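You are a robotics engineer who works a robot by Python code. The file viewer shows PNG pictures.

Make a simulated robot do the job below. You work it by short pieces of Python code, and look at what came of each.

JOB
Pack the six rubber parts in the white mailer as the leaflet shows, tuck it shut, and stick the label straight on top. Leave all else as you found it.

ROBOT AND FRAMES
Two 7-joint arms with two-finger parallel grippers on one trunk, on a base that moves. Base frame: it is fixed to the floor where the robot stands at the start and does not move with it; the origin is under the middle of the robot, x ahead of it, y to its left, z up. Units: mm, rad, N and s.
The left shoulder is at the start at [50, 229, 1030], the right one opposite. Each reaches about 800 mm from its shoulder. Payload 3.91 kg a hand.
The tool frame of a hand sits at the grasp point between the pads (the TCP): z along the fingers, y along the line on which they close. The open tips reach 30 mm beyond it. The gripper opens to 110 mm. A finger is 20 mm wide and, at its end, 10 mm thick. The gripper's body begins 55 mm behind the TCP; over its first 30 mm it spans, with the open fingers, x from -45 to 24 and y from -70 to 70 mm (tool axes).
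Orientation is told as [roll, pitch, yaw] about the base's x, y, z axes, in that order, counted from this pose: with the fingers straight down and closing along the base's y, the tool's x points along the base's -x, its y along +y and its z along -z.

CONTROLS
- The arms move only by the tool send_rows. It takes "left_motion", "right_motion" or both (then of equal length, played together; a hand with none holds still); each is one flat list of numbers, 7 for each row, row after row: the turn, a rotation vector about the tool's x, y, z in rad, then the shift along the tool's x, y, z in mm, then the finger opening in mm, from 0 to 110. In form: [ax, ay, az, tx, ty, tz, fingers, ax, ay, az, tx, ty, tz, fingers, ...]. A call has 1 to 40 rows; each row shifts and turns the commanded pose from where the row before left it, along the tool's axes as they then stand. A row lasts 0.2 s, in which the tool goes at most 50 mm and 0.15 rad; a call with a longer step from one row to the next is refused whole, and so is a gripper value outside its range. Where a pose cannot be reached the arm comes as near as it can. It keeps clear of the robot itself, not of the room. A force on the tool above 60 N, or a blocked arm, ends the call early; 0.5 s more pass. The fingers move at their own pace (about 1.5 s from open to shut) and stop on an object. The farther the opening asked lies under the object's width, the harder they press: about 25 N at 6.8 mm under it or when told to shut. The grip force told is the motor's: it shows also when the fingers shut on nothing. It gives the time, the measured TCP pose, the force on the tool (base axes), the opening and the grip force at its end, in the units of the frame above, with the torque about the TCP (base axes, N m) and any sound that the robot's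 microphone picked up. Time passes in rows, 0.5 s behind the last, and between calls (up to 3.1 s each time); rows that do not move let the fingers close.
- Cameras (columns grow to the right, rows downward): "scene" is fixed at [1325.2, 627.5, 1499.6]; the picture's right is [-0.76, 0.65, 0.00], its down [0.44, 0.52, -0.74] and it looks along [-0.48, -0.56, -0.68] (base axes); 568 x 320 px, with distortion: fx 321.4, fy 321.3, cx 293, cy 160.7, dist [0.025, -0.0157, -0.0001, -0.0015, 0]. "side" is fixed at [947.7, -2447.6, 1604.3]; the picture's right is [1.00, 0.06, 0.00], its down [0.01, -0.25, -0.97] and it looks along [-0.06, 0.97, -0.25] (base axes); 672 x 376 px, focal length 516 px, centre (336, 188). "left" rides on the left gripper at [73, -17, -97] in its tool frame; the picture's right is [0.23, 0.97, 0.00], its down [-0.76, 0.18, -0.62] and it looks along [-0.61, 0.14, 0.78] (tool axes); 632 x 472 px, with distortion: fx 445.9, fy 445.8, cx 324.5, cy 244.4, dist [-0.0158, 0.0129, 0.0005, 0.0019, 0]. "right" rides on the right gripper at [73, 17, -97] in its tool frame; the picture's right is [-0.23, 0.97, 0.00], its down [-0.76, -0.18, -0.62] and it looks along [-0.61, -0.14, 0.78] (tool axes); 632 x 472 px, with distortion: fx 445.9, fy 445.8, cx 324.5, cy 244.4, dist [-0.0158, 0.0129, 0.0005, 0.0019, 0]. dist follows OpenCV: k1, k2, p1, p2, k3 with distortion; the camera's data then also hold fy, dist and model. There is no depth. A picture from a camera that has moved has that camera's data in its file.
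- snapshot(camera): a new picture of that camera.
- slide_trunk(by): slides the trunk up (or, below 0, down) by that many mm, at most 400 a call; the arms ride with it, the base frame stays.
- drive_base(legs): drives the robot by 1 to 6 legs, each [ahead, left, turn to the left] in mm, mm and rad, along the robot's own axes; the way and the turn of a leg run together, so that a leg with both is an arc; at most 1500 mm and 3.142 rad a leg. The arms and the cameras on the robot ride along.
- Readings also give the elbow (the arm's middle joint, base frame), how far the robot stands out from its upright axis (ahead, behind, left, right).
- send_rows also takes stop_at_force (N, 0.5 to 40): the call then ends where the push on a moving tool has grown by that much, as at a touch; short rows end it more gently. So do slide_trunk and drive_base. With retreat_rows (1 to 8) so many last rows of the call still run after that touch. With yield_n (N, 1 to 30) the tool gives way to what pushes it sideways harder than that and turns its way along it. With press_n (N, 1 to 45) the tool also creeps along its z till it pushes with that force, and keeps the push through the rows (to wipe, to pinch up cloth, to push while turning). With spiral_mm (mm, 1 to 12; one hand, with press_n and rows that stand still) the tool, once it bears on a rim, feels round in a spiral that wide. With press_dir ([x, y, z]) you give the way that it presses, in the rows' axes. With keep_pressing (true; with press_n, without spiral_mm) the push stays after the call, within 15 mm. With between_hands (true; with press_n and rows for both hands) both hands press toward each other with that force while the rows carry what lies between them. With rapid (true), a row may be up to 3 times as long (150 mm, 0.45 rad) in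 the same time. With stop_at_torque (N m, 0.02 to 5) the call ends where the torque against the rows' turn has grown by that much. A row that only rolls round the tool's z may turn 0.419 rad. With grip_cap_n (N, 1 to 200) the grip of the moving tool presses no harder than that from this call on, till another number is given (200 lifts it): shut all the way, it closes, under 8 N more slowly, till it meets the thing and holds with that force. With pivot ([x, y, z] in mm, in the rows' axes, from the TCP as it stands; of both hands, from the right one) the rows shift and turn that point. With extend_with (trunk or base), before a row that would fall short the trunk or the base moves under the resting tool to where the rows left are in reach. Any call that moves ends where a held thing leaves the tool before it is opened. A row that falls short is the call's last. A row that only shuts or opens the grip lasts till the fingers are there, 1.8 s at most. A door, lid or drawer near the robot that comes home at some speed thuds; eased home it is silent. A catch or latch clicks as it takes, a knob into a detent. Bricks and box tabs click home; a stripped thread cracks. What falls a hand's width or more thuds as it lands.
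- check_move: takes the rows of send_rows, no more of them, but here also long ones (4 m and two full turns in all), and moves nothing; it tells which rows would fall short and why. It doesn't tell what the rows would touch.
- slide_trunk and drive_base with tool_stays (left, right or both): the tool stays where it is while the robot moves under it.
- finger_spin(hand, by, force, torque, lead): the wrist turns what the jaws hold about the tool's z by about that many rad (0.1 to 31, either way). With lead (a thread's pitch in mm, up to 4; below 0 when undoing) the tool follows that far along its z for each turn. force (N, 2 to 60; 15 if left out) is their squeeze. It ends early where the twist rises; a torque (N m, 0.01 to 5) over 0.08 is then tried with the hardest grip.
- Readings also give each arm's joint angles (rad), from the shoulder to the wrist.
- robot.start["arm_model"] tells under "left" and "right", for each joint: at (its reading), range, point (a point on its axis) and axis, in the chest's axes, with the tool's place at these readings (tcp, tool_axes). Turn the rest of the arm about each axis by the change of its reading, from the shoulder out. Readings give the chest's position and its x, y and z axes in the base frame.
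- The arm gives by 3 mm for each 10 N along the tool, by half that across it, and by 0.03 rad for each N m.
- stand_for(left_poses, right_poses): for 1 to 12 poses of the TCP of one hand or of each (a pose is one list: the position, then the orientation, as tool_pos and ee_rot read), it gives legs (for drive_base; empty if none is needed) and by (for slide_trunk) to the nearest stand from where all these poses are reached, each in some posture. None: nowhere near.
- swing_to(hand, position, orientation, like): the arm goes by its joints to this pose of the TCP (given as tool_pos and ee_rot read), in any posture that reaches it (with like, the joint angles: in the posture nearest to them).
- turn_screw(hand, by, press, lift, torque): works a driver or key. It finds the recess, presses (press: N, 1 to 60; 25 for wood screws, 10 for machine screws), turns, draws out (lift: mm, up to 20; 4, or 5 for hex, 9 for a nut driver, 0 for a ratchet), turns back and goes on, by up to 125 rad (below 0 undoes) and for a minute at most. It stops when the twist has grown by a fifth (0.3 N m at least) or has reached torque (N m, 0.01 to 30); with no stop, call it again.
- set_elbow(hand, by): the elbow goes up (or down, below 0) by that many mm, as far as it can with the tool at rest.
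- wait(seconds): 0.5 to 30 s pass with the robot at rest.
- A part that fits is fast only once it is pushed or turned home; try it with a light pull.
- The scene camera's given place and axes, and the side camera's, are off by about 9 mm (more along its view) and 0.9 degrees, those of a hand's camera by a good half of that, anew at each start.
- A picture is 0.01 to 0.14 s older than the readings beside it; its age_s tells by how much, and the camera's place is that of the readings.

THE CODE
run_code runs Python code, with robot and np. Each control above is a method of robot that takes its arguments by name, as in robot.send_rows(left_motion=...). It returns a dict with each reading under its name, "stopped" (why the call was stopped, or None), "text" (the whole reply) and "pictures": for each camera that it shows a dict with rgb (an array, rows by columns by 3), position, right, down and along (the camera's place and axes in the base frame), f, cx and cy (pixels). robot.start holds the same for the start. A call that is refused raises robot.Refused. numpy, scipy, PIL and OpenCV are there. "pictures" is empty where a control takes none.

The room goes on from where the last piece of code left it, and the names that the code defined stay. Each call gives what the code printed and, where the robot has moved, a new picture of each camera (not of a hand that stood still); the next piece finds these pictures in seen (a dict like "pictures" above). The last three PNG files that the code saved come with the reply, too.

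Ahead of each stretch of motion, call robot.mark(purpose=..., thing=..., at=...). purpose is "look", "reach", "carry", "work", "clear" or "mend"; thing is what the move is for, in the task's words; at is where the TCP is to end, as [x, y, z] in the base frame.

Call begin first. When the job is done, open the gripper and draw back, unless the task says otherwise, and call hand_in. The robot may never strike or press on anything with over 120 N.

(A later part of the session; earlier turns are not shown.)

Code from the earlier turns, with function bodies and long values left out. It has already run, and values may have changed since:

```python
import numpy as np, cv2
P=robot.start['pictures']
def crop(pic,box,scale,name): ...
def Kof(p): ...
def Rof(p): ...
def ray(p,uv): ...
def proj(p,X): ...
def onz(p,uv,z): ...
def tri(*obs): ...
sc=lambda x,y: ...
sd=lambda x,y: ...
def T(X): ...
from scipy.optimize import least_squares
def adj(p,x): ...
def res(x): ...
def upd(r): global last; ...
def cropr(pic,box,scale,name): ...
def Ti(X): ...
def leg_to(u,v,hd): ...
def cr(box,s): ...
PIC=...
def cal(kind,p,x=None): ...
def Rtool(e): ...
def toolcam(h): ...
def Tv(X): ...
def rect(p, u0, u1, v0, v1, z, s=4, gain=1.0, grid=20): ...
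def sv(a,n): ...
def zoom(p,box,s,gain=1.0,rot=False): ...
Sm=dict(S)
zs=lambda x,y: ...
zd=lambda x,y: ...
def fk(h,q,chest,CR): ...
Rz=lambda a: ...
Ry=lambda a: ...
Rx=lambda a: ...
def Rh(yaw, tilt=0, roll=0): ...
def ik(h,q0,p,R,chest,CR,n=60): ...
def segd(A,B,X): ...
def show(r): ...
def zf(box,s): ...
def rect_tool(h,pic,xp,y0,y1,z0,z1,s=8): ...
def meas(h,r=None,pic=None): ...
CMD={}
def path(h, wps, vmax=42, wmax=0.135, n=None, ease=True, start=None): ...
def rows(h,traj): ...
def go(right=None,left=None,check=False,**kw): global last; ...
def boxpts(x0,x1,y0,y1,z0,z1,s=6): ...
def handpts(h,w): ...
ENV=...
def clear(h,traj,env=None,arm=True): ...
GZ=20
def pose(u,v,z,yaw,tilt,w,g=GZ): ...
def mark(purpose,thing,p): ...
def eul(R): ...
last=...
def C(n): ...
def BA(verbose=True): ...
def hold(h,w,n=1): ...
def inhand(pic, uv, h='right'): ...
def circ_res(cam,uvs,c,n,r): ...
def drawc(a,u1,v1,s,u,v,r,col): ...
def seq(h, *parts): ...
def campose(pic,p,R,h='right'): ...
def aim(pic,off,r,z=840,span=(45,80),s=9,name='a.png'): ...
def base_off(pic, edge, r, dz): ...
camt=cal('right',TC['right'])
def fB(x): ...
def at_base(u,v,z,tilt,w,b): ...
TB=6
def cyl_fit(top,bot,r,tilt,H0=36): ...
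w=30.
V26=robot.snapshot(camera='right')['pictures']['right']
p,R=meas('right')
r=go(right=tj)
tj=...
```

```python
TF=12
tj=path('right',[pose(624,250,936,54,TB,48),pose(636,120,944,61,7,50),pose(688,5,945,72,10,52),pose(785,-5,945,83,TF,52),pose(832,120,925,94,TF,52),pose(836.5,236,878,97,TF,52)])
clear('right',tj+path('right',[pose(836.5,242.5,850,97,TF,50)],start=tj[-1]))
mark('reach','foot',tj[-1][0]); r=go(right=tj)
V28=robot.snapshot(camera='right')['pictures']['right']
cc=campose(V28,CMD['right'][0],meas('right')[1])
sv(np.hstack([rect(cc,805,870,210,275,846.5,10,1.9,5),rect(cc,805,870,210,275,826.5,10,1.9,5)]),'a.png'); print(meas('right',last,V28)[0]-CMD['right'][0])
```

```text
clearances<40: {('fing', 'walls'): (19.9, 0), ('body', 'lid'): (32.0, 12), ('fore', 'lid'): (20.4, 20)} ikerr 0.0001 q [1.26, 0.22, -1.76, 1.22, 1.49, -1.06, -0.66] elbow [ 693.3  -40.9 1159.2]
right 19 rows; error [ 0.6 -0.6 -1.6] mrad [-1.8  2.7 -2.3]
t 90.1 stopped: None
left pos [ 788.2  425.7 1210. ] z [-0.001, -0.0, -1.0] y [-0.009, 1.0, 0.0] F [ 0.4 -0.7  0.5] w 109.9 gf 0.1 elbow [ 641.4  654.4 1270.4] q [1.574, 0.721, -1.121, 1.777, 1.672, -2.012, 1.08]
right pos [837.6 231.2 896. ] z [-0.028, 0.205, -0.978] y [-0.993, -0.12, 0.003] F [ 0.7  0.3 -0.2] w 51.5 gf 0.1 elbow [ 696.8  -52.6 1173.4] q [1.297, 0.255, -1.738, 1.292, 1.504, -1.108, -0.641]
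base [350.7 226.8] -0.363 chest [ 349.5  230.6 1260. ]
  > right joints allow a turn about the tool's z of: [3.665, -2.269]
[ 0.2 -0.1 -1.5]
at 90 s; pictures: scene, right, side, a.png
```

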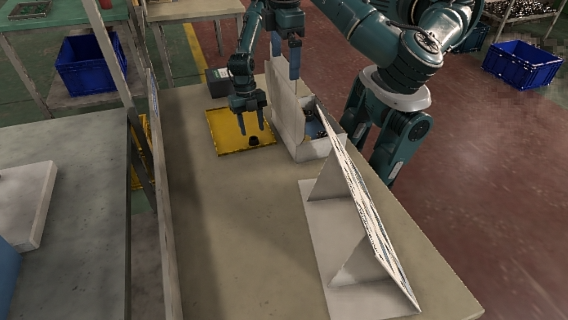

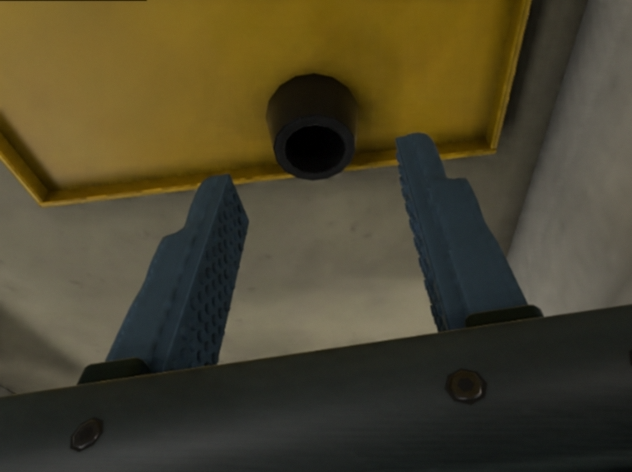

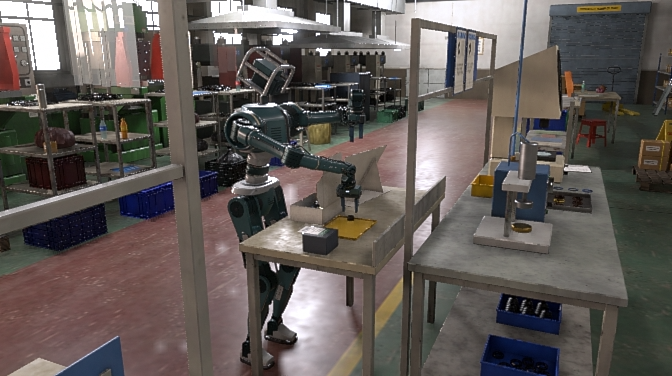

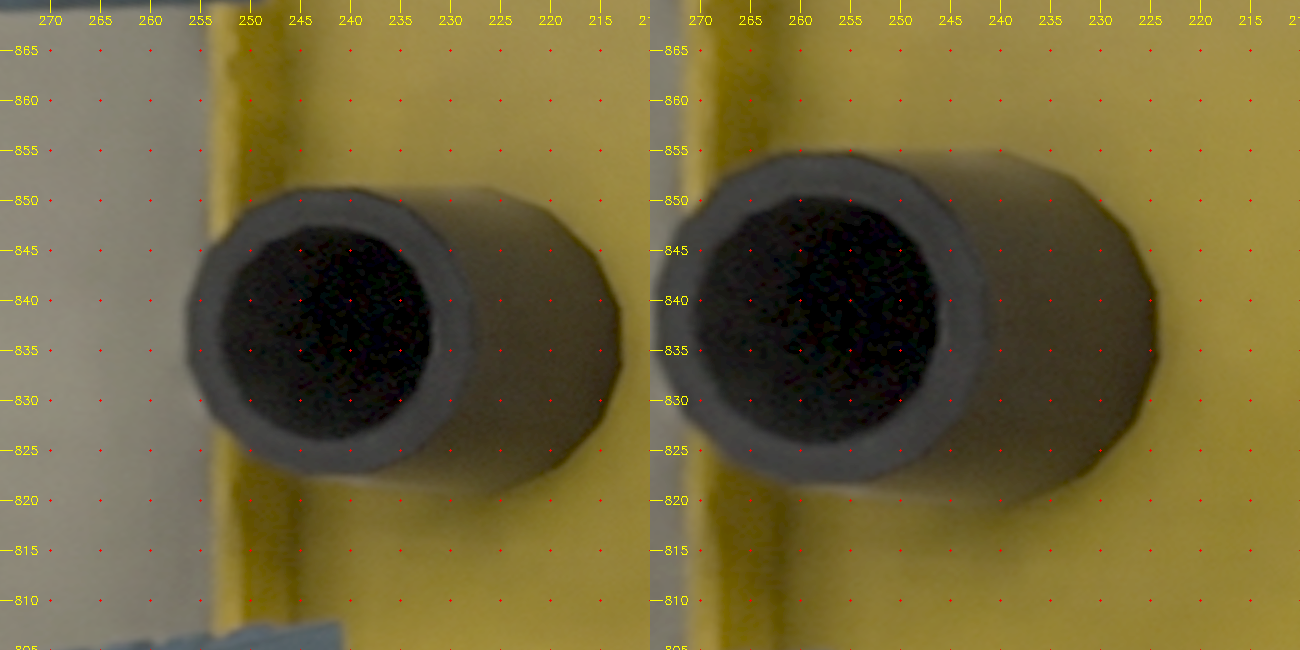

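```python
tj=seq('right',('p',[pose(837,241.5,840,97,TF,48,g=30)],dict(vmax=20)),('g',22))
mark('reach','foot',tj[-1][0]); r=go(right=tj)
V29=robot.snapshot(camera='right')['pictures']['right']; sv(zoom(V29,(240,80,400,230),7,2.0),'a.png'); print(meas('right',last,V29)[0]-CMD['right'][0])
```

```text
right 5 rows; error [ 0.  -2.2 -0. ] mrad [-7.1 -2.8 -3.4]
t 91.7 stopped: None
left pos [ 788.3  425.7 1210.1] z [-0.001, -0.0, -1.0] y [-0.009, 1.0, 0.0] F [ 0.6 -0.4 -0.2] w 109.9 gf 0.0 elbow [ 641.4  654.4 1270.4] q [1.574, 0.721, -1.121, 1.777, 1.672, -2.012, 1.08]
right pos [837.8 233.1 869.3] z [-0.022, 0.199, -0.98] y [-0.993, -0.119, -0.002] F [-0.3 -0.4  0.5] w 30.0 gf 19.3 elbow [ 692.3  -40.3 1157.2] q [1.244, 0.22, -1.749, 1.222, 1.475, -1.07, -0.665]
base [350.7 226.8] -0.363 chest [ 349.6  230.5 1259.9]
  > right joints allow a turn about the tool's z of: [3.665, -2.269]
[ 0.4 -1.1 -0.8]
at 92 s; pictures: scene, right, side, a.png
```

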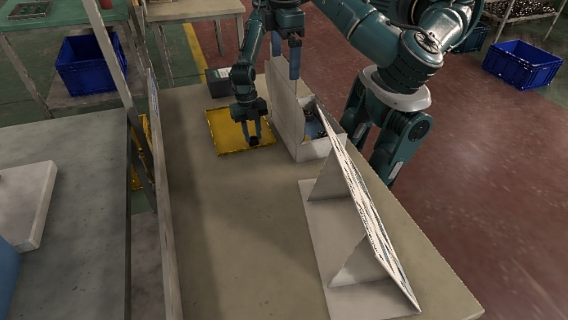

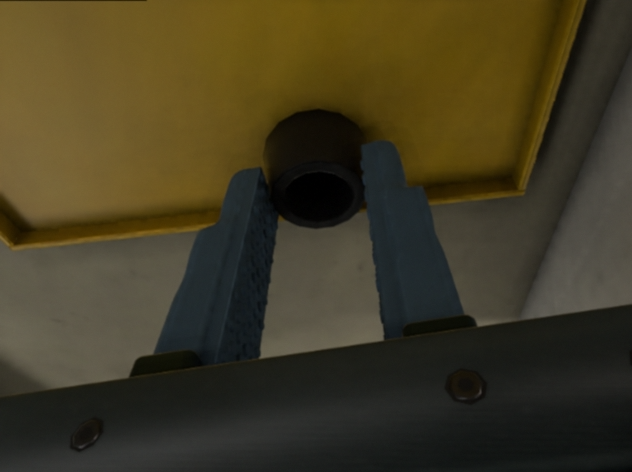

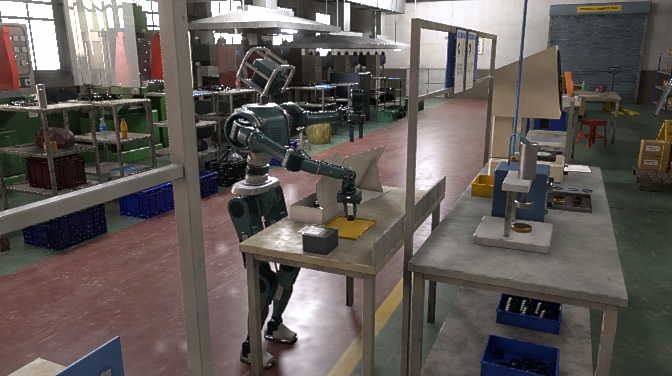

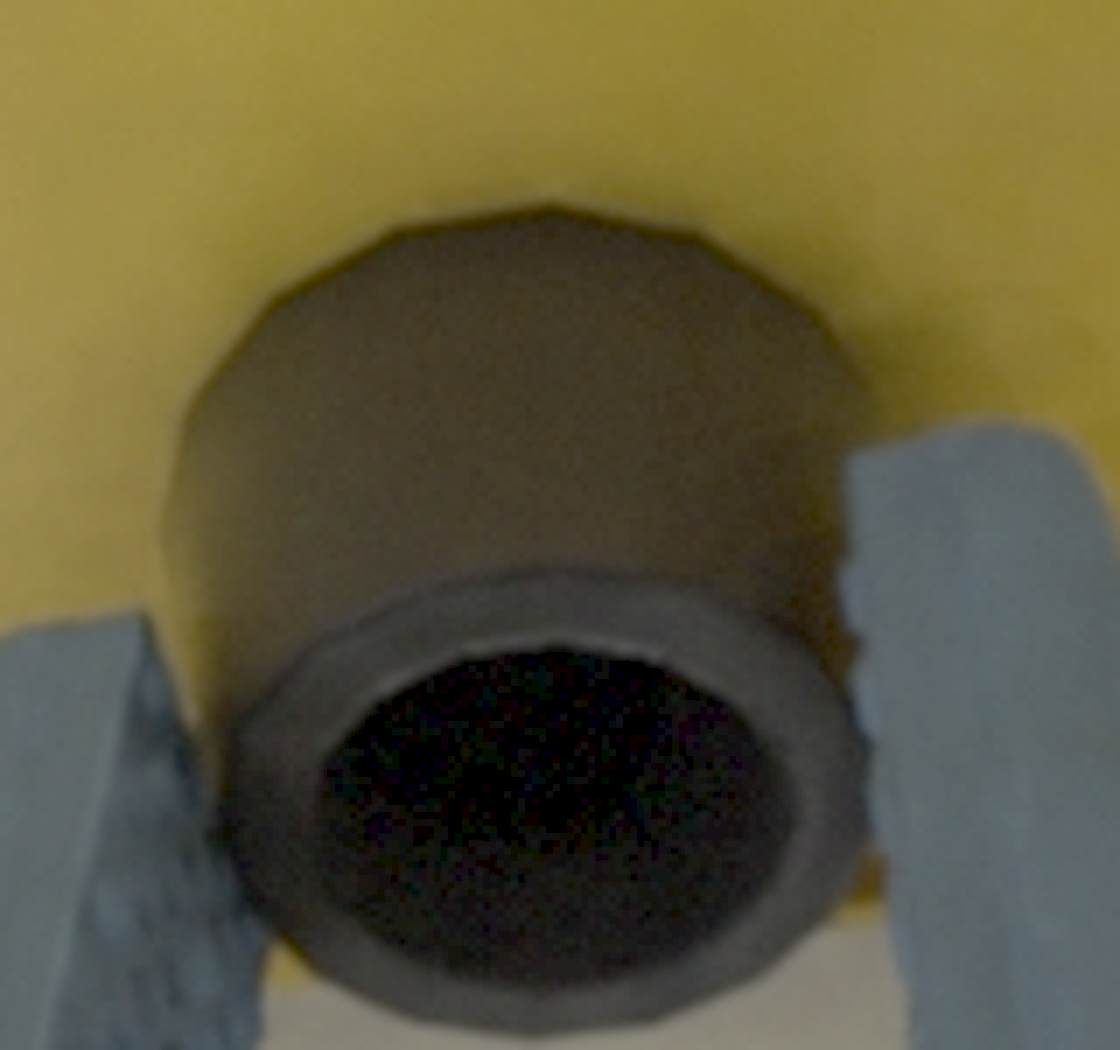

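```python
z29=zf((240,80),7); RrF=Rh(0,TF); nF=RrF.T@[0,0,1.]; TIP=np.array([0,0,30.])
ftop=[z29(*p) for p in[(222,790),(300,660),(420,585),(560,562),(700,585),(810,655),(868,780),(850,890),(760,975),(600,1033),(420,1020),(290,960)]]
fbot=[z29(*p) for p in[(160,520),(185,415),(275,295),(400,228),(550,203),(700,232),(810,305)]]
def ffit(x): return np.r_[circ_res(camt,ftop,TIP+RrF.T@[x[0],x[1],x[2]],nF,x[3]),circ_res(camt,fbot,TIP+RrF.T@[x[0],x[1],-12.8],nF,x[4]),(x[2]-7.2)/3]
s=least_squares(ffit,[0,0,7,14.5,17.8]); print(s.x,np.abs(s.fun).max()); fo=s.x[:2]
w=22.; o50=Rz(np.radians(50))[:2,:2]@fo; gF=np.array([620.45,251.75])-o50; print(gF)
tj=path('right',[pose(837,239,865,97,TF,w,30),pose(834,175,912,95,TF,w,30),pose(822,80,935,90,TF,w,30),pose(780,-6,942,80,TF,w,30),pose(688,4,944,67,TF,w,30),pose(636,120,938,56,TF,w,30),pose(622,228,905,50,TF,w,30),pose(gF[0],gF[1],864,50,TF,w,30)])
clear('right',tj)
for p,R,w_ in tj: print(p+30*R[:,2],end=' ')
```

```text
[-0.8  0.3  7.4 14.4 17.7] 0.30074078612397415
[621.2 252.2]
clearances<40: {('fore', 'lid'): (23.0, 0), ('body', 'lid'): (29.3, 5), ('fing', 'walls'): (17.9, 18)} ikerr 0.0001 q [1.1, 0.31, -1.83, 2.1, 0.8, -1.37, 1.04] elbow [ 668.6  -71.  1118.1]
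[837.  241.1 850. ] [836.8 232.  878. ] [835.3 198.8 901.5] [833.  160.9 917.1] [828.8 121.6 927.8] [822.4  81.7 934.8] [812.   42.3 938.3] [795.3   5.2 940.8] [759.4  -5.2 942.8] [719.1  -1.6 943.7] [680.4   8.3 943.9] [658.8  42.3 942.7] [645.5  80.8 940.7] [635.9 120.4 938. ] [629.2 160.1 931.6] [624.3 199.  920. ] [621.7 233.8 899.4] [621.2 248.6 873.3] [621.2 252.2 864. ]
at 92 s; pictures: none, as the robot has not moved
```

```python
mark('carry','foot',tj[-1][0]); r=go(right=tj)
V30=robot.snapshot(camera='right')['pictures']['right']
p,R=CMD['right'][0],meas('right')[1]; c=(p+30*R[:,2])[:2]+o50; cc=campose(V30,p,R)
a=rect(cc,570,730,170,370,840,6,1.8,10); drawc(a,730,370,6,c[0],c[1],17.7,(255,0,255))
for uv,rr in(((621.7,184.0),21.3),((619.2,319.5),21.3),((688.2,252.6),26)): drawc(a,730,370,6,uv[0],uv[1],rr,(0,255,0))
sv(a,'a.png'); print(c,meas('right',last,V30)[0]-p)
```

```text
right 19 rows; error [-0.2  1.5  0.1] mrad [-3.1  0.1 -2.1]
t 95.9 stopped: None
left pos [ 788.3  425.7 1210.1] z [-0.001, -0.0, -1.0] y [-0.009, 1.0, 0.0] F [-0.2  0.2  0. ] w 109.9 gf 0.0 elbow [ 641.9  654.  1265.2] q [1.578, 0.719, -1.119, 1.775, 1.676, -2.016, 1.08]
right pos [617.  249.  893.4] z [0.134, 0.156, -0.979] y [-0.765, 0.644, -0.002] F [ 0.1  0.1 -0.3] w 29.6 gf 24.2 elbow [ 668.6  -70.2 1115. ] q [1.098, 0.305, -1.822, 2.098, 0.801, -1.377, 1.042]
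base [350.7 226.8] -0.363 chest [ 350.   230.5 1257.9]
  > right joints allow a turn about the tool's z of: [2.793, -5.061]
[620.5 251.6] [-0.3  1.9  0.1]
at 96 s; pictures: scene, right, side, a.png
```

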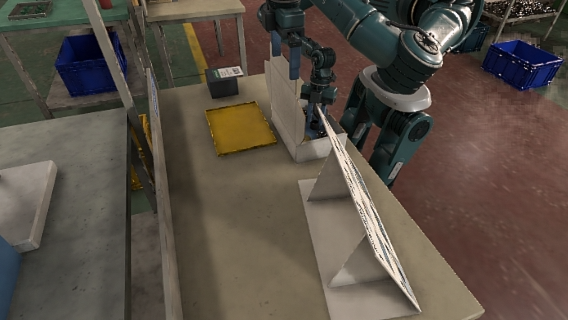

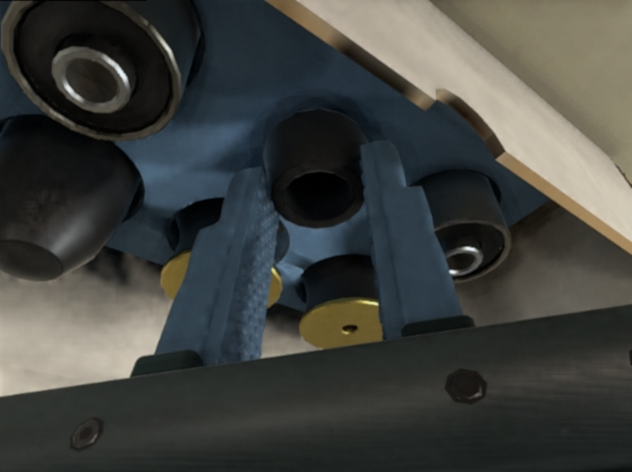

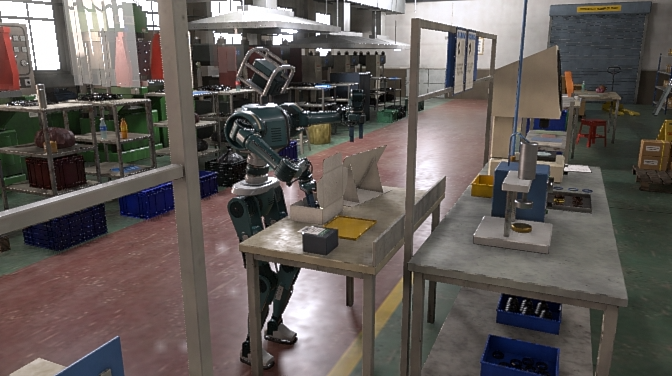

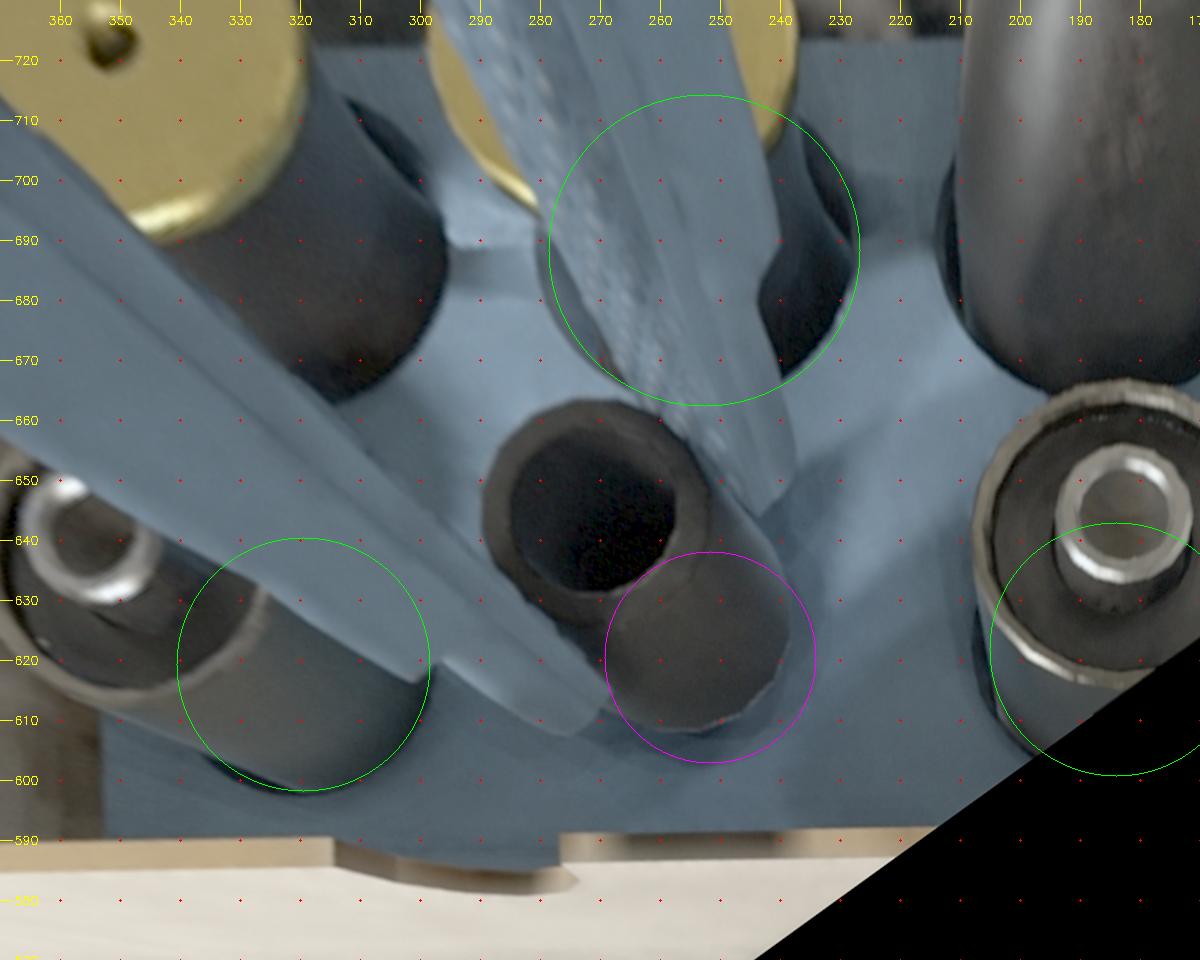

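```python
g2=gF+[-0.5,0.8]
tj=path('right',[pose(g2[0],g2[1],858,50,TF,w,30),pose(g2[0],g2[1],838,50,TF,w,30)],vmax=4)
mark('work','foot, press into its place',tj[-1][0]); r=go(right=tj,stop_at_force=7)
p,R=meas('right'); print('tip',p+30*R[:,2], r['right_wrist_torque'])
```

```text
right 9 rows; error [0.4 0.  4.8] mrad [-3.1  0.1 -2.1]
t 98.1 stopped: stopped in row 9 (right hand): the force on the tool changed by as much as was asked; the commanded pose now lies on the row's line, as far along as the tool got
left pos [ 788.2  425.6 1210.1] z [-0.001, -0.0, -1.0] y [-0.009, 1.0, 0.0] F [-0.  -1.1  1.2] w 109.9 gf 0.0 elbow [ 641.9  654.  1265.2] q [1.578, 0.719, -1.119, 1.775, 1.676, -2.016, 1.08]
right pos [617.1 248.2 872.1] z [0.134, 0.156, -0.979] y [-0.765, 0.644, -0.002] F [-0.7 -0.1  0.9] w 29.6 gf 24.2 elbow [ 666.   -69.2 1105.5] q [1.061, 0.304, -1.848, 2.054, 0.757, -1.342, 1.03]
base [350.7 226.8] -0.363 chest [ 349.9  230.3 1257.9]
  > right joints allow a turn about the tool's z of: [2.793, -4.887]
  > stopped in row 9 (right hand): the force on the tool changed by as much as was asked; the commanded pose now lies on the row's line, as far along as the tool got
tip [621.1 252.9 842.7] [0.0, 0.04, 0.0]
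at 98 s; pictures: scene, right, side
```

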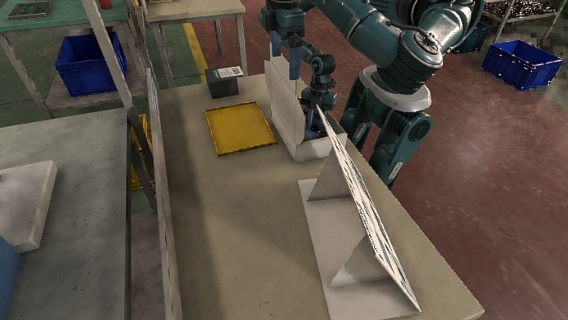

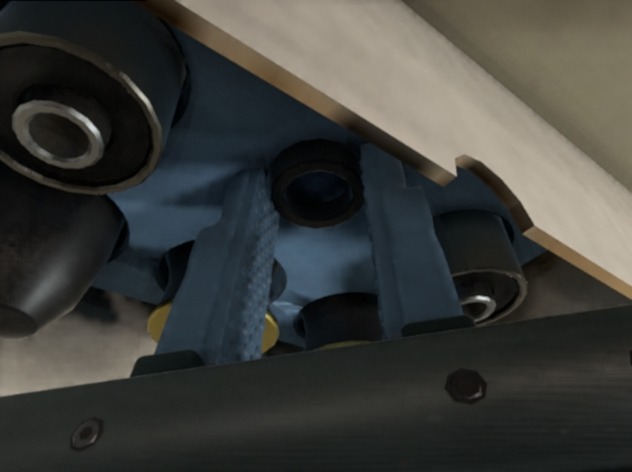

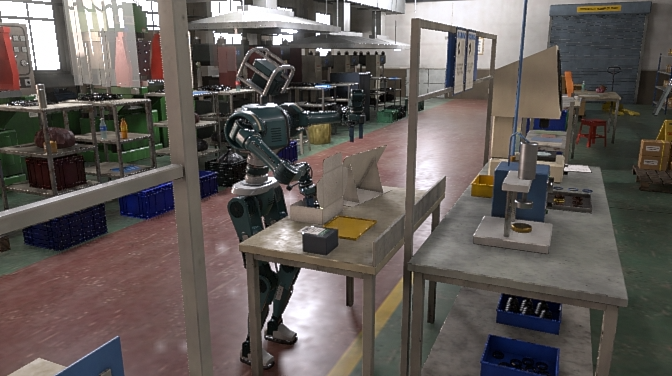

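```python
V31=dict(seen)
CMD['right']=list(pose(g2[0],g2[1],842.7,50,TF,22,30))
tj=seq('right',('g',42),('p',[pose(g2[0],g2[1],865,50,TF,42,30),pose(618,244,915,48,10,42,30)],dict(vmax=30)))
mark('clear','foot',tj[-1][0]); r=go(right=tj)
V32=robot.snapshot(camera='right')['pictures']['right']; PIC['R32']=('right',V32); P32=(CMD['right'][0].copy(),meas('right')[1])
cc=campose(V32,*P32)
sv(np.hstack([rect(cc,590,655,220,285,848.2,9,1.9,5),rect(cc,590,655,220,285,840.3,9,1.9,5)]),'a.png'); print(meas('right',last,V32)[0]-P32[0])
```

```text
right 6 rows; error [ 1.4 -1.9  1. ] mrad [1.6 2.6 0.8]
t 99.9 stopped: None
left pos [ 788.3  425.7 1210.1] z [-0.001, -0.0, -1.0] y [-0.009, 1.0, 0.0] F [-0.1  0.4  0.5] w 109.9 gf 0.0 elbow [ 641.9  654.  1265.2] q [1.578, 0.719, -1.119, 1.775, 1.676, -2.016, 1.08]
right pos [615.9 238.3 945.5] z [0.114, 0.131, -0.985] y [-0.744, 0.669, 0.003] F [ 0.5 -0.1 -0.4] w 41.9 gf 0.0 elbow [ 678.4  -75.7 1138.6] q [1.161, 0.323, -1.712, 2.201, 0.944, -1.504, 1.079]
base [350.7 226.8] -0.363 chest [ 350.   230.3 1257.9]
  > right joints allow a turn about the tool's z of: [2.443, -4.887]
[ 1.3 -1.   0.7]
at 100 s; pictures: scene, right, side, a.png
```

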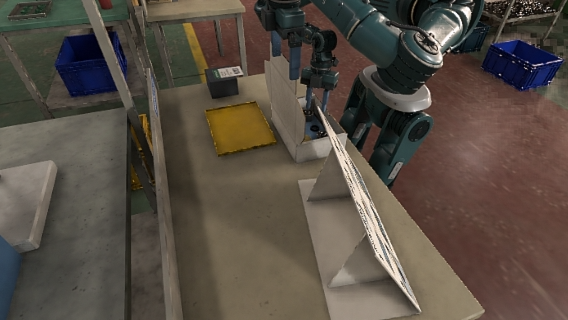

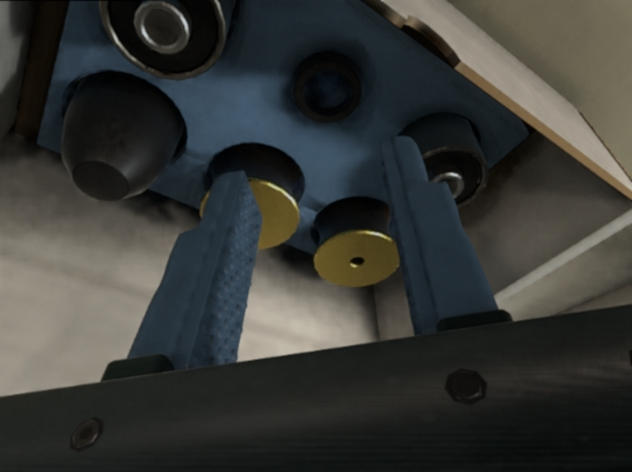

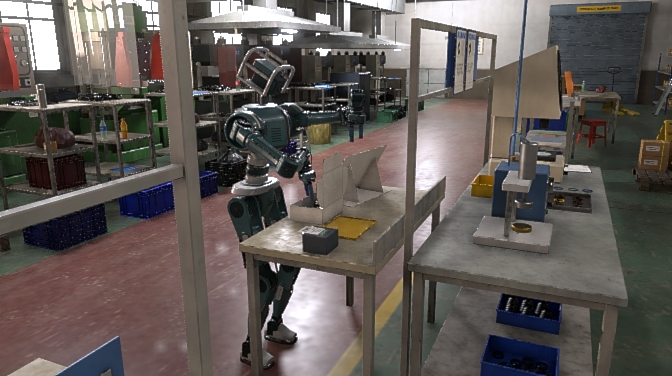

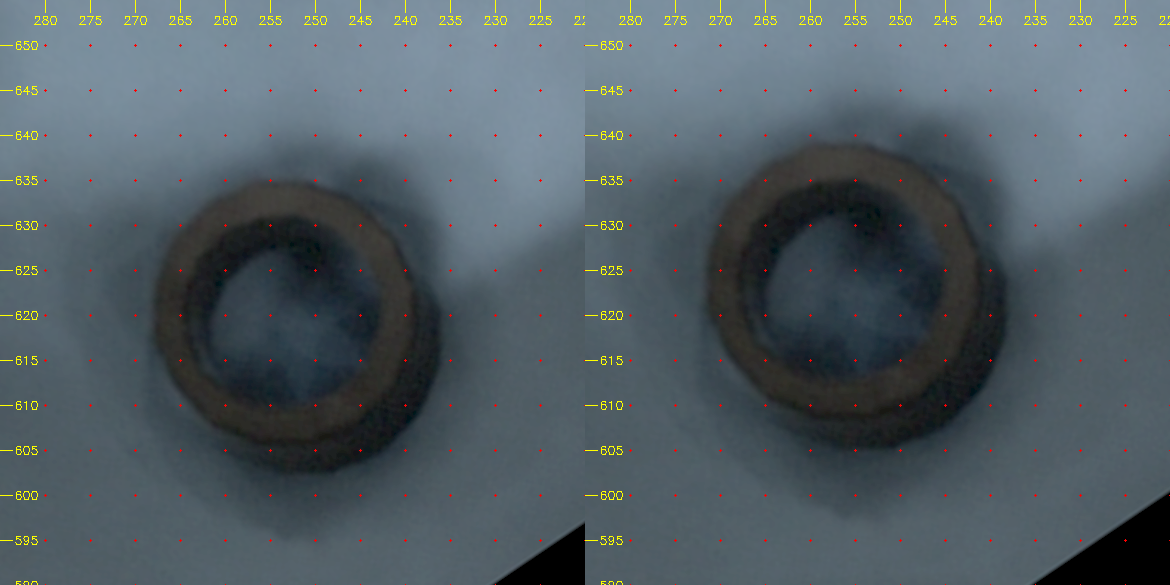

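```python
def rect_u(p,u,v0,v1,z0,z1,s=4,gain=1.0,du=-0.0135):
    W,H=int((v1-v0)*s),int((z1-z0)*s)
    gv,gz=np.meshgrid(v1-(np.arange(W)+.5)/s,z1-(np.arange(H)+.5)/s)
    X=Tv(np.stack([u+du*(gv-253),gv,gz],-1).reshape(-1,3)); uv=proj(p,X).reshape(H,W,2).astype(np.float32)
    a=cv2.remap(p['rgb'],uv[...,0],uv[...,1],cv2.INTER_CUBIC); a=(255*(a/255.)**(1/gain)).astype(np.uint8).copy()
    for z in range(int(np.ceil(z0/20))*20,int(z1),20):
        y=int((z1-z)*s); cv2.putText(a,str(z),(2,y+4),0,0.4,(0,0,255),1)
        for v in range(int(np.ceil(v0/20))*20,int(v1),20): cv2.circle(a,(int((v1-v)*s),y),1,(255,0,0),-1)
    for v in range(int(np.ceil(v0/20))*20,int(v1),20): cv2.putText(a,str(v),(int((v1-v)*s)-12,14),0,0.4,(0,0,255),1)
    return a
sv(rect_u(C('R2'),735.3,55,455,820,1140,3.6,1.0),'a.png')
S0=dict(C('S')); S0['rgb']=Sm['rgb']; sv(rect_u(S0,738,55,455,810,1150,3.2,1.3),'b.png')
sv(np.hstack([zoom(P['scene'],(255,30,355,170),7,1.3),zoom(seen['scene'],(255,30,355,170),7,1.3)]),'c.png')
```

```text
at 100 s; pictures: a.png, b.png, c.png
```

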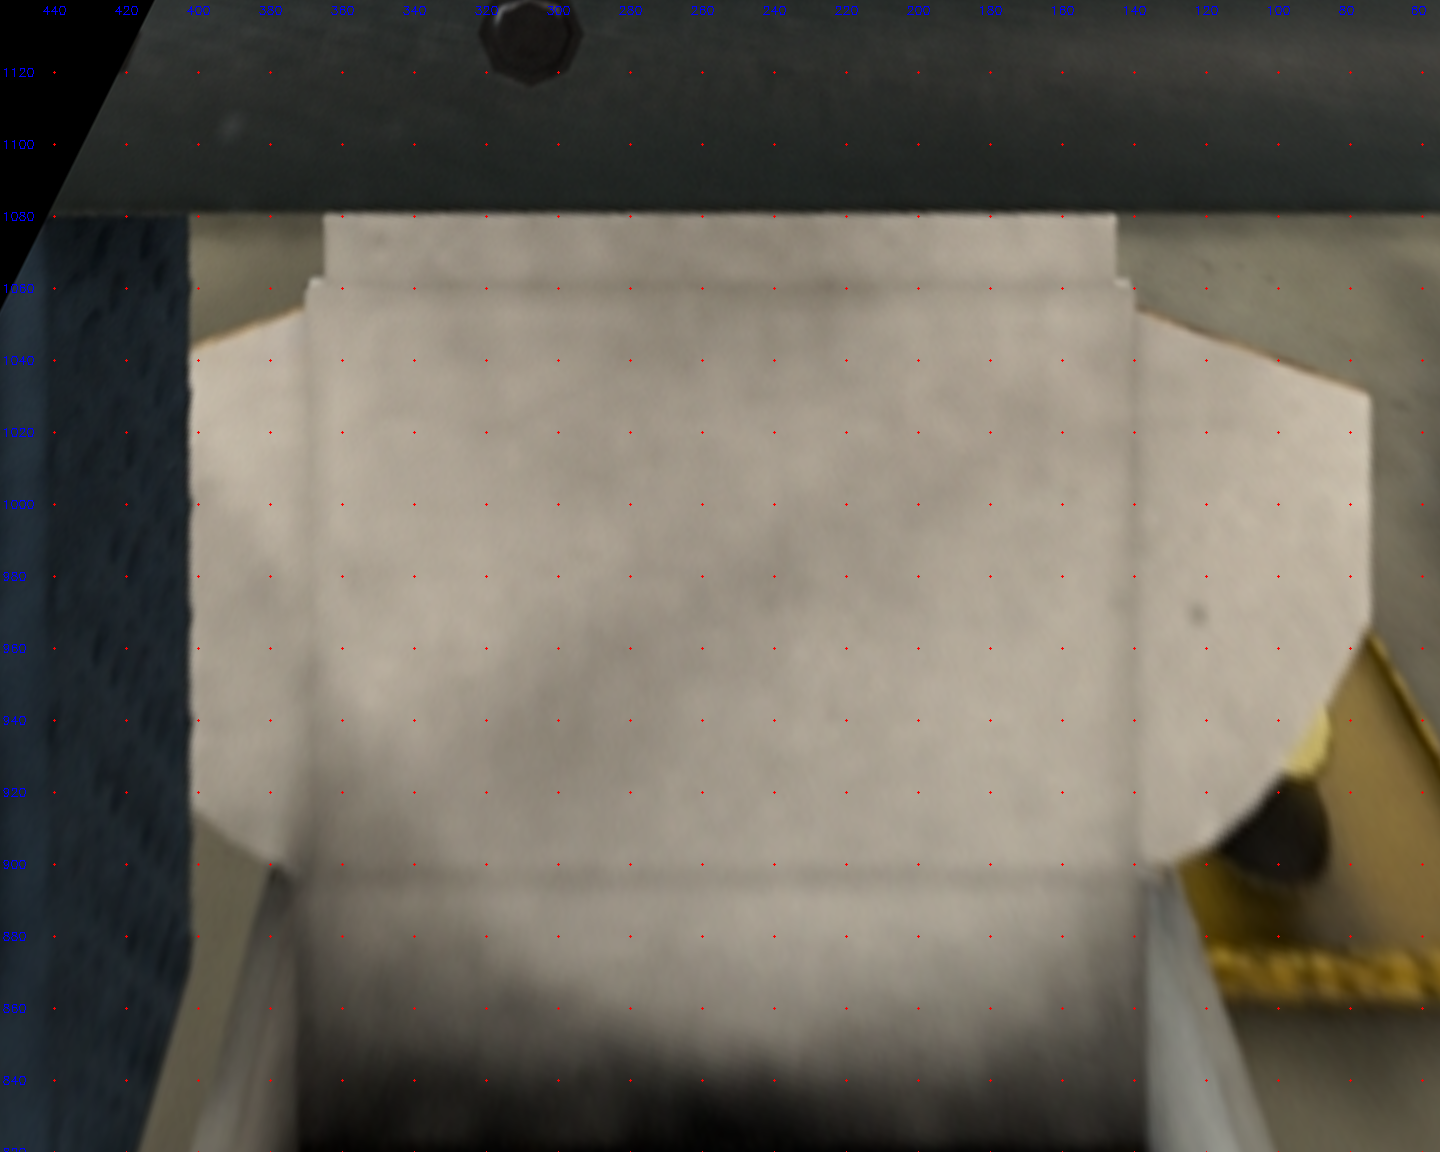

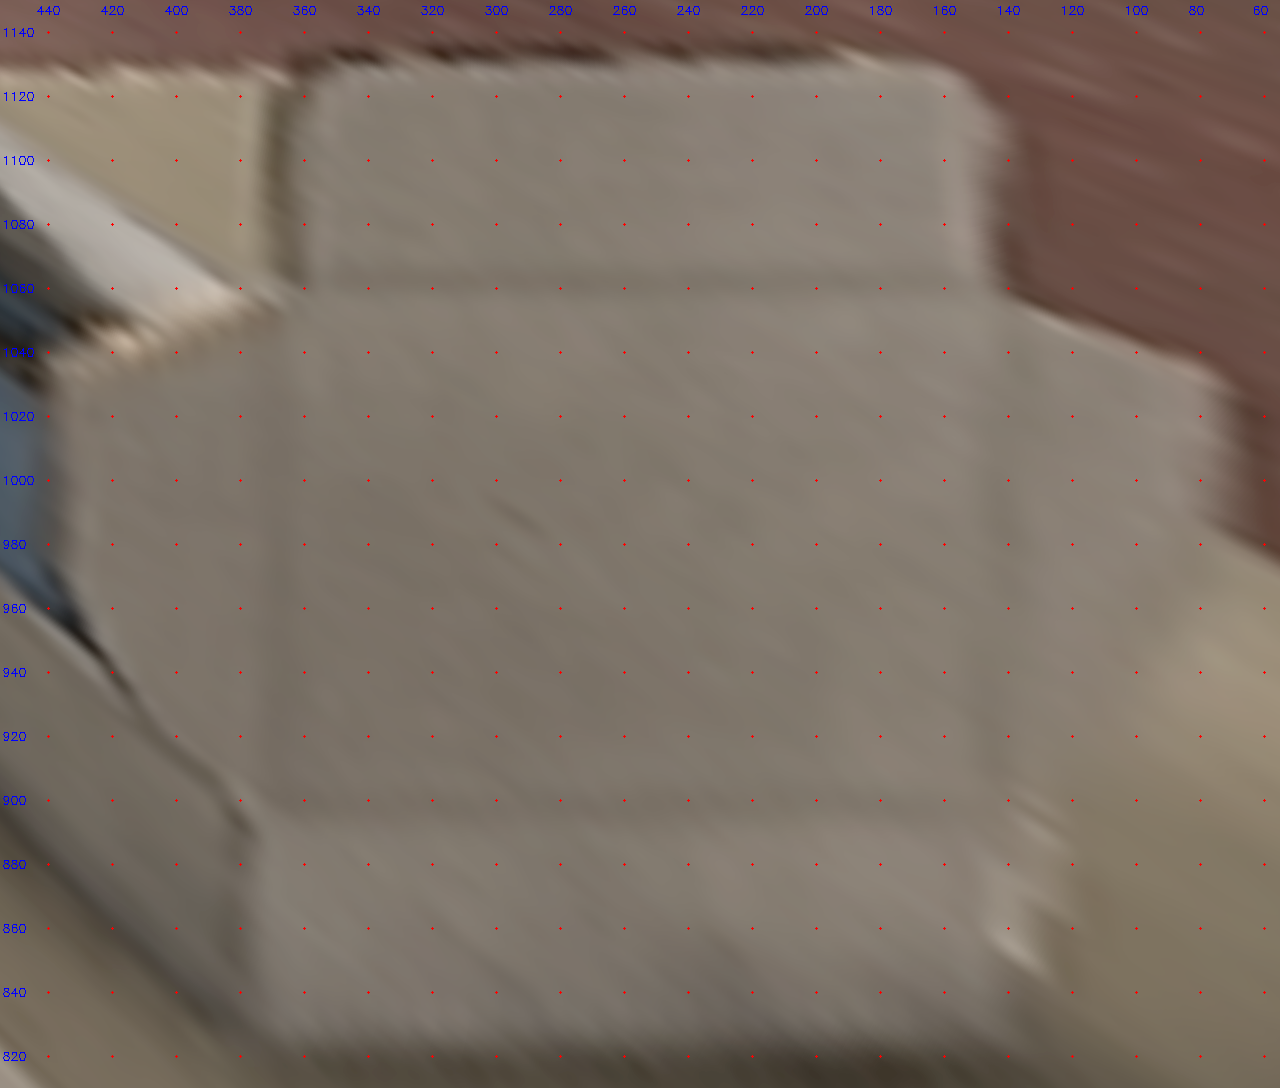

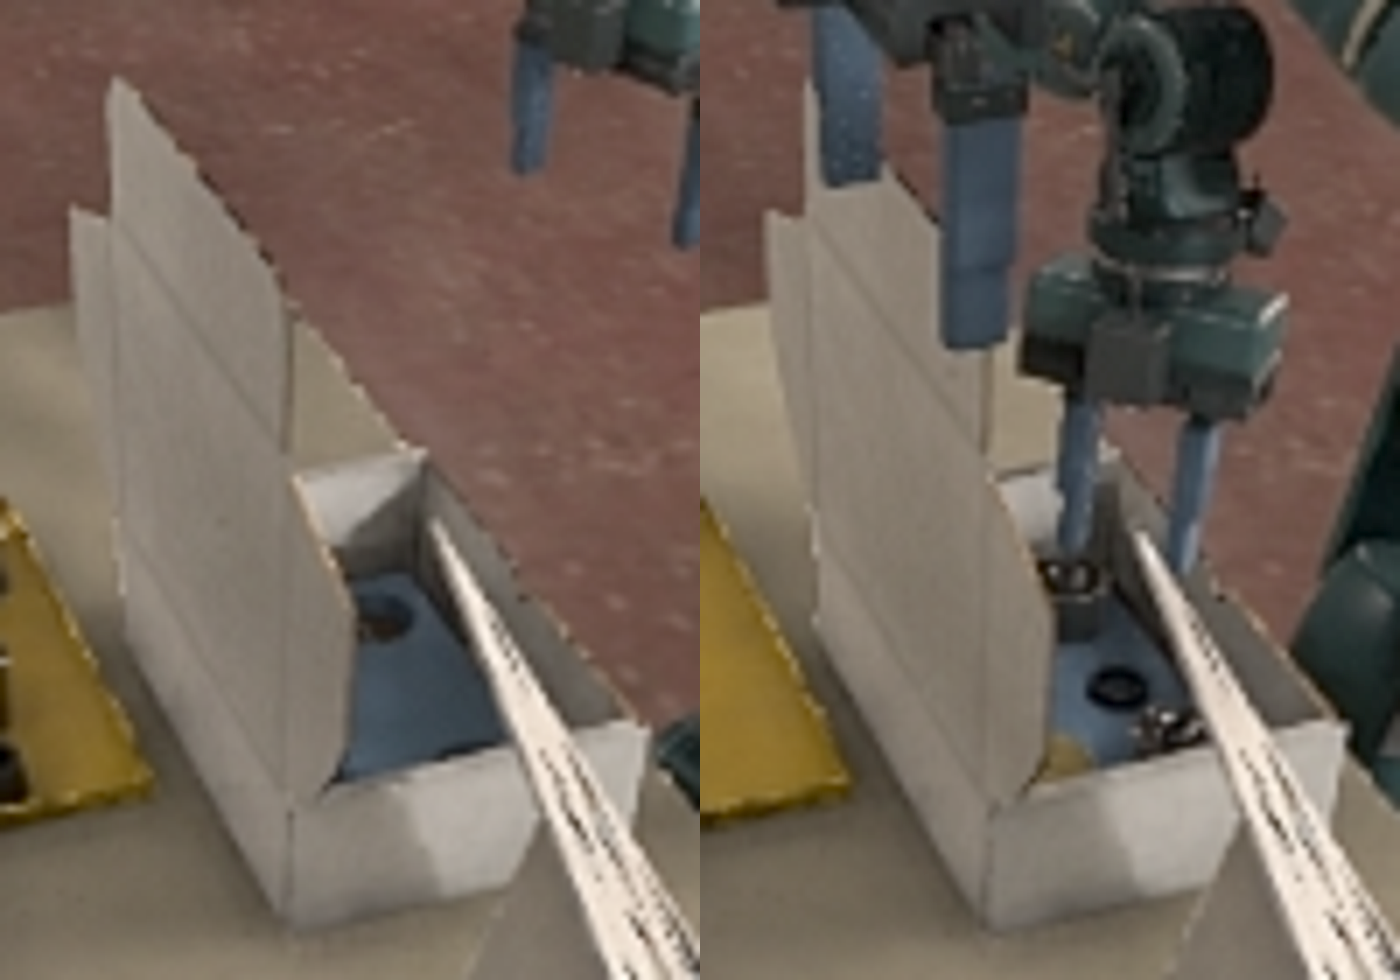

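```python
import time; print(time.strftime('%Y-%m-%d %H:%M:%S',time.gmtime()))
BX=dict(H=np.array([736.3,254.3,896.5]),yaw=np.radians(0.77),L=164.5,hw=115.0,f=68.)
def lidax(a):
    a=np.radians(a); Rb=Rz(BX['yaw']); return Rb@[-np.cos(a),0,np.sin(a)],Rb@[0,1.,0],Rb@[-np.sin(a),0,-np.cos(a)]
def wingax(h,a,phi):
    es,ev,et=lidax(a); sg=1 if h=='left' else -1; ph=np.radians(phi)
    return BX['H']+sg*BX['hw']*ev,es,sg*ev*np.cos(ph)+et*np.sin(ph)
def flapax(a,psi):
    es,ev,et=lidax(a); ps=np.radians(psi); return BX['H']+BX['L']*es,es*np.cos(ps)+et*np.sin(ps),ev,-es*np.sin(ps)+et*np.cos(ps)
WO=np.array([(0,0),(4,12),(10,22),(26,40),(45,54),(70,65),(134,65),(158,0)],float)
from matplotlib.path import Path as MP
g_=np.stack(np.meshgrid(np.arange(0,160,3.),np.arange(0.01,65.1,2.95)),-1).reshape(-1,2); WG=g_[MP(WO).contains_points(g_)]
def boxenv(a,pR,pL,psi):
    es,ev,et=lidax(a); E={}
    g=np.stack(np.meshgrid(np.arange(0,165,3.),np.linspace(-115,115,70)),-1).reshape(-1,2); E['lid']=BX['H']+g[:,:1]*es+g[:,1:]*ev
    for h,ph in(('right',pR),('left',pL)):
        o,es_,ew=wingax(h,a,ph); E['wing'+h[0]]=o+WG[:,:1]*es_+WG[:,1:]*ew
    o,ef,ev,en=flapax(a,psi); g=np.stack(np.meshgrid(np.linspace(0,68,24),np.linspace(-110,110,70)),-1).reshape(-1,2); E['flap']=o+g[:,:1]*ef+g[:,1:]*ev
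    E['walls']=np.vstack([ENV['walls'],boxpts(734,739,129,378,824,897,3)]); E['leaflet']=ENV['leaflet']; E['disp']=ENV['disp']; return E
def wingpose(h,a,phi,w,s=136,t=52,beta=10,back=0):
    o,es,ew=wingax(h,a,phi); b=np.radians(beta); z=-es*np.cos(b)-ew*np.sin(b); x=ew*np.cos(b)-es*np.sin(b)
    return (o+s*es+t*ew-back*z,np.array([x,np.cross(z,x),z]).T,w)
import copy
keep=last
sim=dict(last); dU=-135; sim['chest position']=Ti(T(last['chest position'])+[dU,0,0]); last=sim
E=boxenv(90,0,0,0)
for h in('right','left'):
    s0=(CMD[h][0]+[dU,0,0],CMD[h][1],CMD[h][2])
    wp=[pose(600,120,1050,70,10,42)] if h=='right' else []
    tj=path(h,wp+[wingpose(h,90,0,40,back=55),wingpose(h,90,0,30)],start=s0); print(h,len(tj),tj[-1][0]); clear(h,tj,E)
    for ph in(30,60,90,110):
        tj+=path(h,[wingpose(h,90,ph,3)],start=tj[-1]); print(ph,end=' '); E2=boxenv(90,ph,ph,0); E2.pop('wing'+h[0]); clear(h,[tj[-1]],E2,arm=False)
    clear(h,tj,{'leaflet':E['leaflet']})
last=keep
```

```text
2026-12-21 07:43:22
Traceback (most recent call last):
  File "code68", line 12, in <module>
    from matplotlib.path import Path as MP
ModuleNotFoundError: No module named 'matplotlib'
at 100 s; pictures: none, as the robot has not moved
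```

```python
WO=np.array([(0,0),(4,12),(10,22),(26,40),(45,54),(70,65),(134,65),(158,0)],float)
g_=np.stack(np.meshgrid(np.arange(0,160,3.),np.arange(0.01,65.1,2.95)),-1).reshape(-1,2); WG=g_[g_[:,1]<=np.interp(g_[:,0],WO[:,0],WO[:,1])]
def boxenv(a,pR,pL,psi):
    es,ev,et=lidax(a); E={}
    g=np.stack(np.meshgrid(np.arange(0,165,3.),np.linspace(-115,115,70)),-1).reshape(-1,2); E['lid']=BX['H']+g[:,:1]*es+g[:,1:]*ev
    for h,ph in(('right',pR),('left',pL)):
        o,es_,ew=wingax(h,a,ph); E['wing'+h[0]]=o+WG[:,:1]*es_+WG[:,1:]*ew
    o,ef,ev,en=flapax(a,psi); g=np.stack(np.meshgrid(np.linspace(0,68,24),np.linspace(-110,110,70)),-1).reshape(-1,2); E['flap']=o+g[:,:1]*ef+g[:,1:]*ev
    E['walls']=np.vstack([ENV['walls'],boxpts(734,739,129,378,824,897,3)]); E['leaflet']=ENV['leaflet']; E['disp']=ENV['disp']; return E
def wingpose(h,a,phi,w,s=136,t=52,beta=10,back=0):
    o,es,ew=wingax(h,a,phi); b=np.radians(beta); z=-es*np.cos(b)-ew*np.sin(b); x=ew*np.cos(b)-es*np.sin(b)
    return (o+s*es+t*ew-back*z,np.array([x,np.cross(z,x),z]).T,w)
keep=last
sim=dict(last); dU=-135; sim['chest position']=Ti(T(last['chest position'])+[dU,0,0]); last=sim
try:
  E=boxenv(90,0,0,0)
  for h in('right','left'):
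    s0=(CMD[h][0]+[dU,0,0],CMD[h][1],CMD[h][2])
    wp=[pose(600,120,1050,70,10,42)] if h=='right' else []
    tj=path(h,wp+[wingpose(h,90,0,40,back=55),wingpose(h,90,0,30)],start=s0); print(h,len(tj),tj[-1][0]); clear(h,tj,E)
    for ph in(30,60,90,110):
        tj+=path(h,[wingpose(h,90,ph,3)],start=tj[-1]); print(ph,end=' '); E2=boxenv(90,ph,ph,0); E2.pop('wing'+h[0]); clear(h,[tj[-1]],E2,arm=False)
    clear(h,tj,{'leaflet':E['leaflet']})
    tj+=path(h,[wingpose(h,90,92,3),wingpose(h,70,92,3),wingpose(h,50,92,3),wingpose(h,36,92,3)],start=tj[-1]); print('lowered',tj[-1][0],tj[-1][0]-190*tj[-1][1][:,2]); clear(h,tj,{'leaflet':E['leaflet'],'walls':E['walls']})
finally: last=keep
```

```text
right 12 [ 738.5   87.3 1032.5]
clearances<40: {('fing', 'wingr'): (15.0, 11), ('body', 'flap'): (23.1, 11), ('fing', 'lid'): (39.9, 11)} ikerr 0.0001 q [1.42, 0.63, -1.47, 1.49, 1.56, -1.44, -0.73] elbow [ 529.2 -161.1 1220.7]
30 clearances<40: {('fing', 'lid'): (37.0, 0), ('body', 'flap'): (22.6, 0)} 
60 clearances<40: {('fing', 'lid'): (37.0, 0), ('body', 'flap'): (20.7, 0)} 
90 clearances<40: {('fing', 'lid'): (36.9, 0), ('body', 'flap'): (18.1, 0)} 
110 clearances<40: {('fing', 'lid'): (30.8, 0), ('fing', 'flap'): (37.9, 0), ('body', 'lid'): (36.3, 0), ('body', 'flap'): (10.2, 0)} 
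clearances<40: {} ikerr 0.0001 q [1.41, 0.46, -1.49, 1.73, 1.25, -1.61, 1.61] elbow [ 551.9 -114.1 1212.6]
lowered [597.3 139.2 934.4] [ 426.5  138.1 1017.7]
clearances<40: {('fing', 'walls'): (14.0, 46)} ikerr 0.0001 q [1.07, 0.52, -2.07, 2.18, -0.28, -1.73, 2.01] elbow [ 508.3 -133.9 1116.5]
left 16 [ 734.1  421.3 1032.5]
clearances<40: {('fing', 'leaflet'): (18.4, 13), ('fing', 'wingl'): (15.0, 15), ('body', 'flap'): (23.1, 15), ('body', 'leaflet'): (6.4, 15), ('cam', 'leaflet'): (10.0, 15), ('fing', 'lid'): (39.9, 15)} ikerr 0.0001 q [1.25, 0.68, -1.2, 1.51, 1.43, -1.59, -0.8] elbow [ 502.4  643.1 1184.1]
30 clearances<40: {('fing', 'lid'): (37.0, 0), ('fing', 'leaflet'): (21.3, 0), ('body', 'flap'): (22.6, 0), ('body', 'leaflet'): (2.8, 0)} 
60 clearances<40: {('fing', 'lid'): (37.0, 0), ('body', 'flap'): (20.7, 0), ('body', 'leaflet'): (15.0, 0)} 
90 clearances<40: {('fing', 'lid'): (36.9, 0), ('body', 'flap'): (18.1, 0)} 
110 clearances<40: {('fing', 'lid'): (30.8, 0), ('fing', 'flap'): (37.9, 0), ('body', 'lid'): (36.3, 0), ('body', 'flap'): (10.2, 0)} 
clearances<40: {('fing', 'leaflet'): (18.4, 13), ('body', 'leaflet'): (2.8, 21), ('cam', 'leaflet'): (10.0, 15)} ikerr 0.0001 q [1.16, 0.52, -1.18, 1.79, 1.08, -1.8, 1.48] elbow [ 520.   599.6 1154.4]
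lowered [594.2 365.6 934.4] [ 423.5  362.1 1017.7]
clearances<40: {('fing', 'leaflet'): (18.4, 13), ('body', 'leaflet'): (2.8, 21), ('cam', 'leaflet'): (10.0, 15), ('fing', 'walls'): (14.0, 50)} ikerr 0.0001 q [0.73, 0.75, -1.72, 2.23, -0.49, -1.55, 1.75] elbow [ 418.6  657.1 1075.5]
at 100 s; pictures: none, as the robot has not moved
```

```python
mark('reach','mailer side flaps (base back for room)',CMD['right'][0])
last=robot.drive_base(legs=[[-135.,0.,0.]],tool_stays='both'); show(last)
```

```text
t 103.1 stopped: None
left pos [ 787.9  425.8 1209.7] z [-0.001, -0.0, -1.0] y [-0.009, 1.0, 0.0] F [ 0.1 -0.3  1.2] w 109.9 gf 0.0 elbow [ 548.6  576.8 1290.9] q [1.653, 0.433, -1.218, 1.079, 1.45, -1.948, 0.637]
right pos [616.  240.9 944.5] z [0.113, 0.131, -0.985] y [-0.745, 0.667, 0.003] F [-0.2 -0.2 -1. ] w 41.9 gf 0.1 elbow [ 551.6  -83.6 1163.1] q [1.239, 0.34, -1.616, 1.801, 1.122, -1.354, 0.668]
base [214.5 231.2] -0.364 chest [ 216.4  230.5 1260.6]
at 103 s; pictures: scene, side
```

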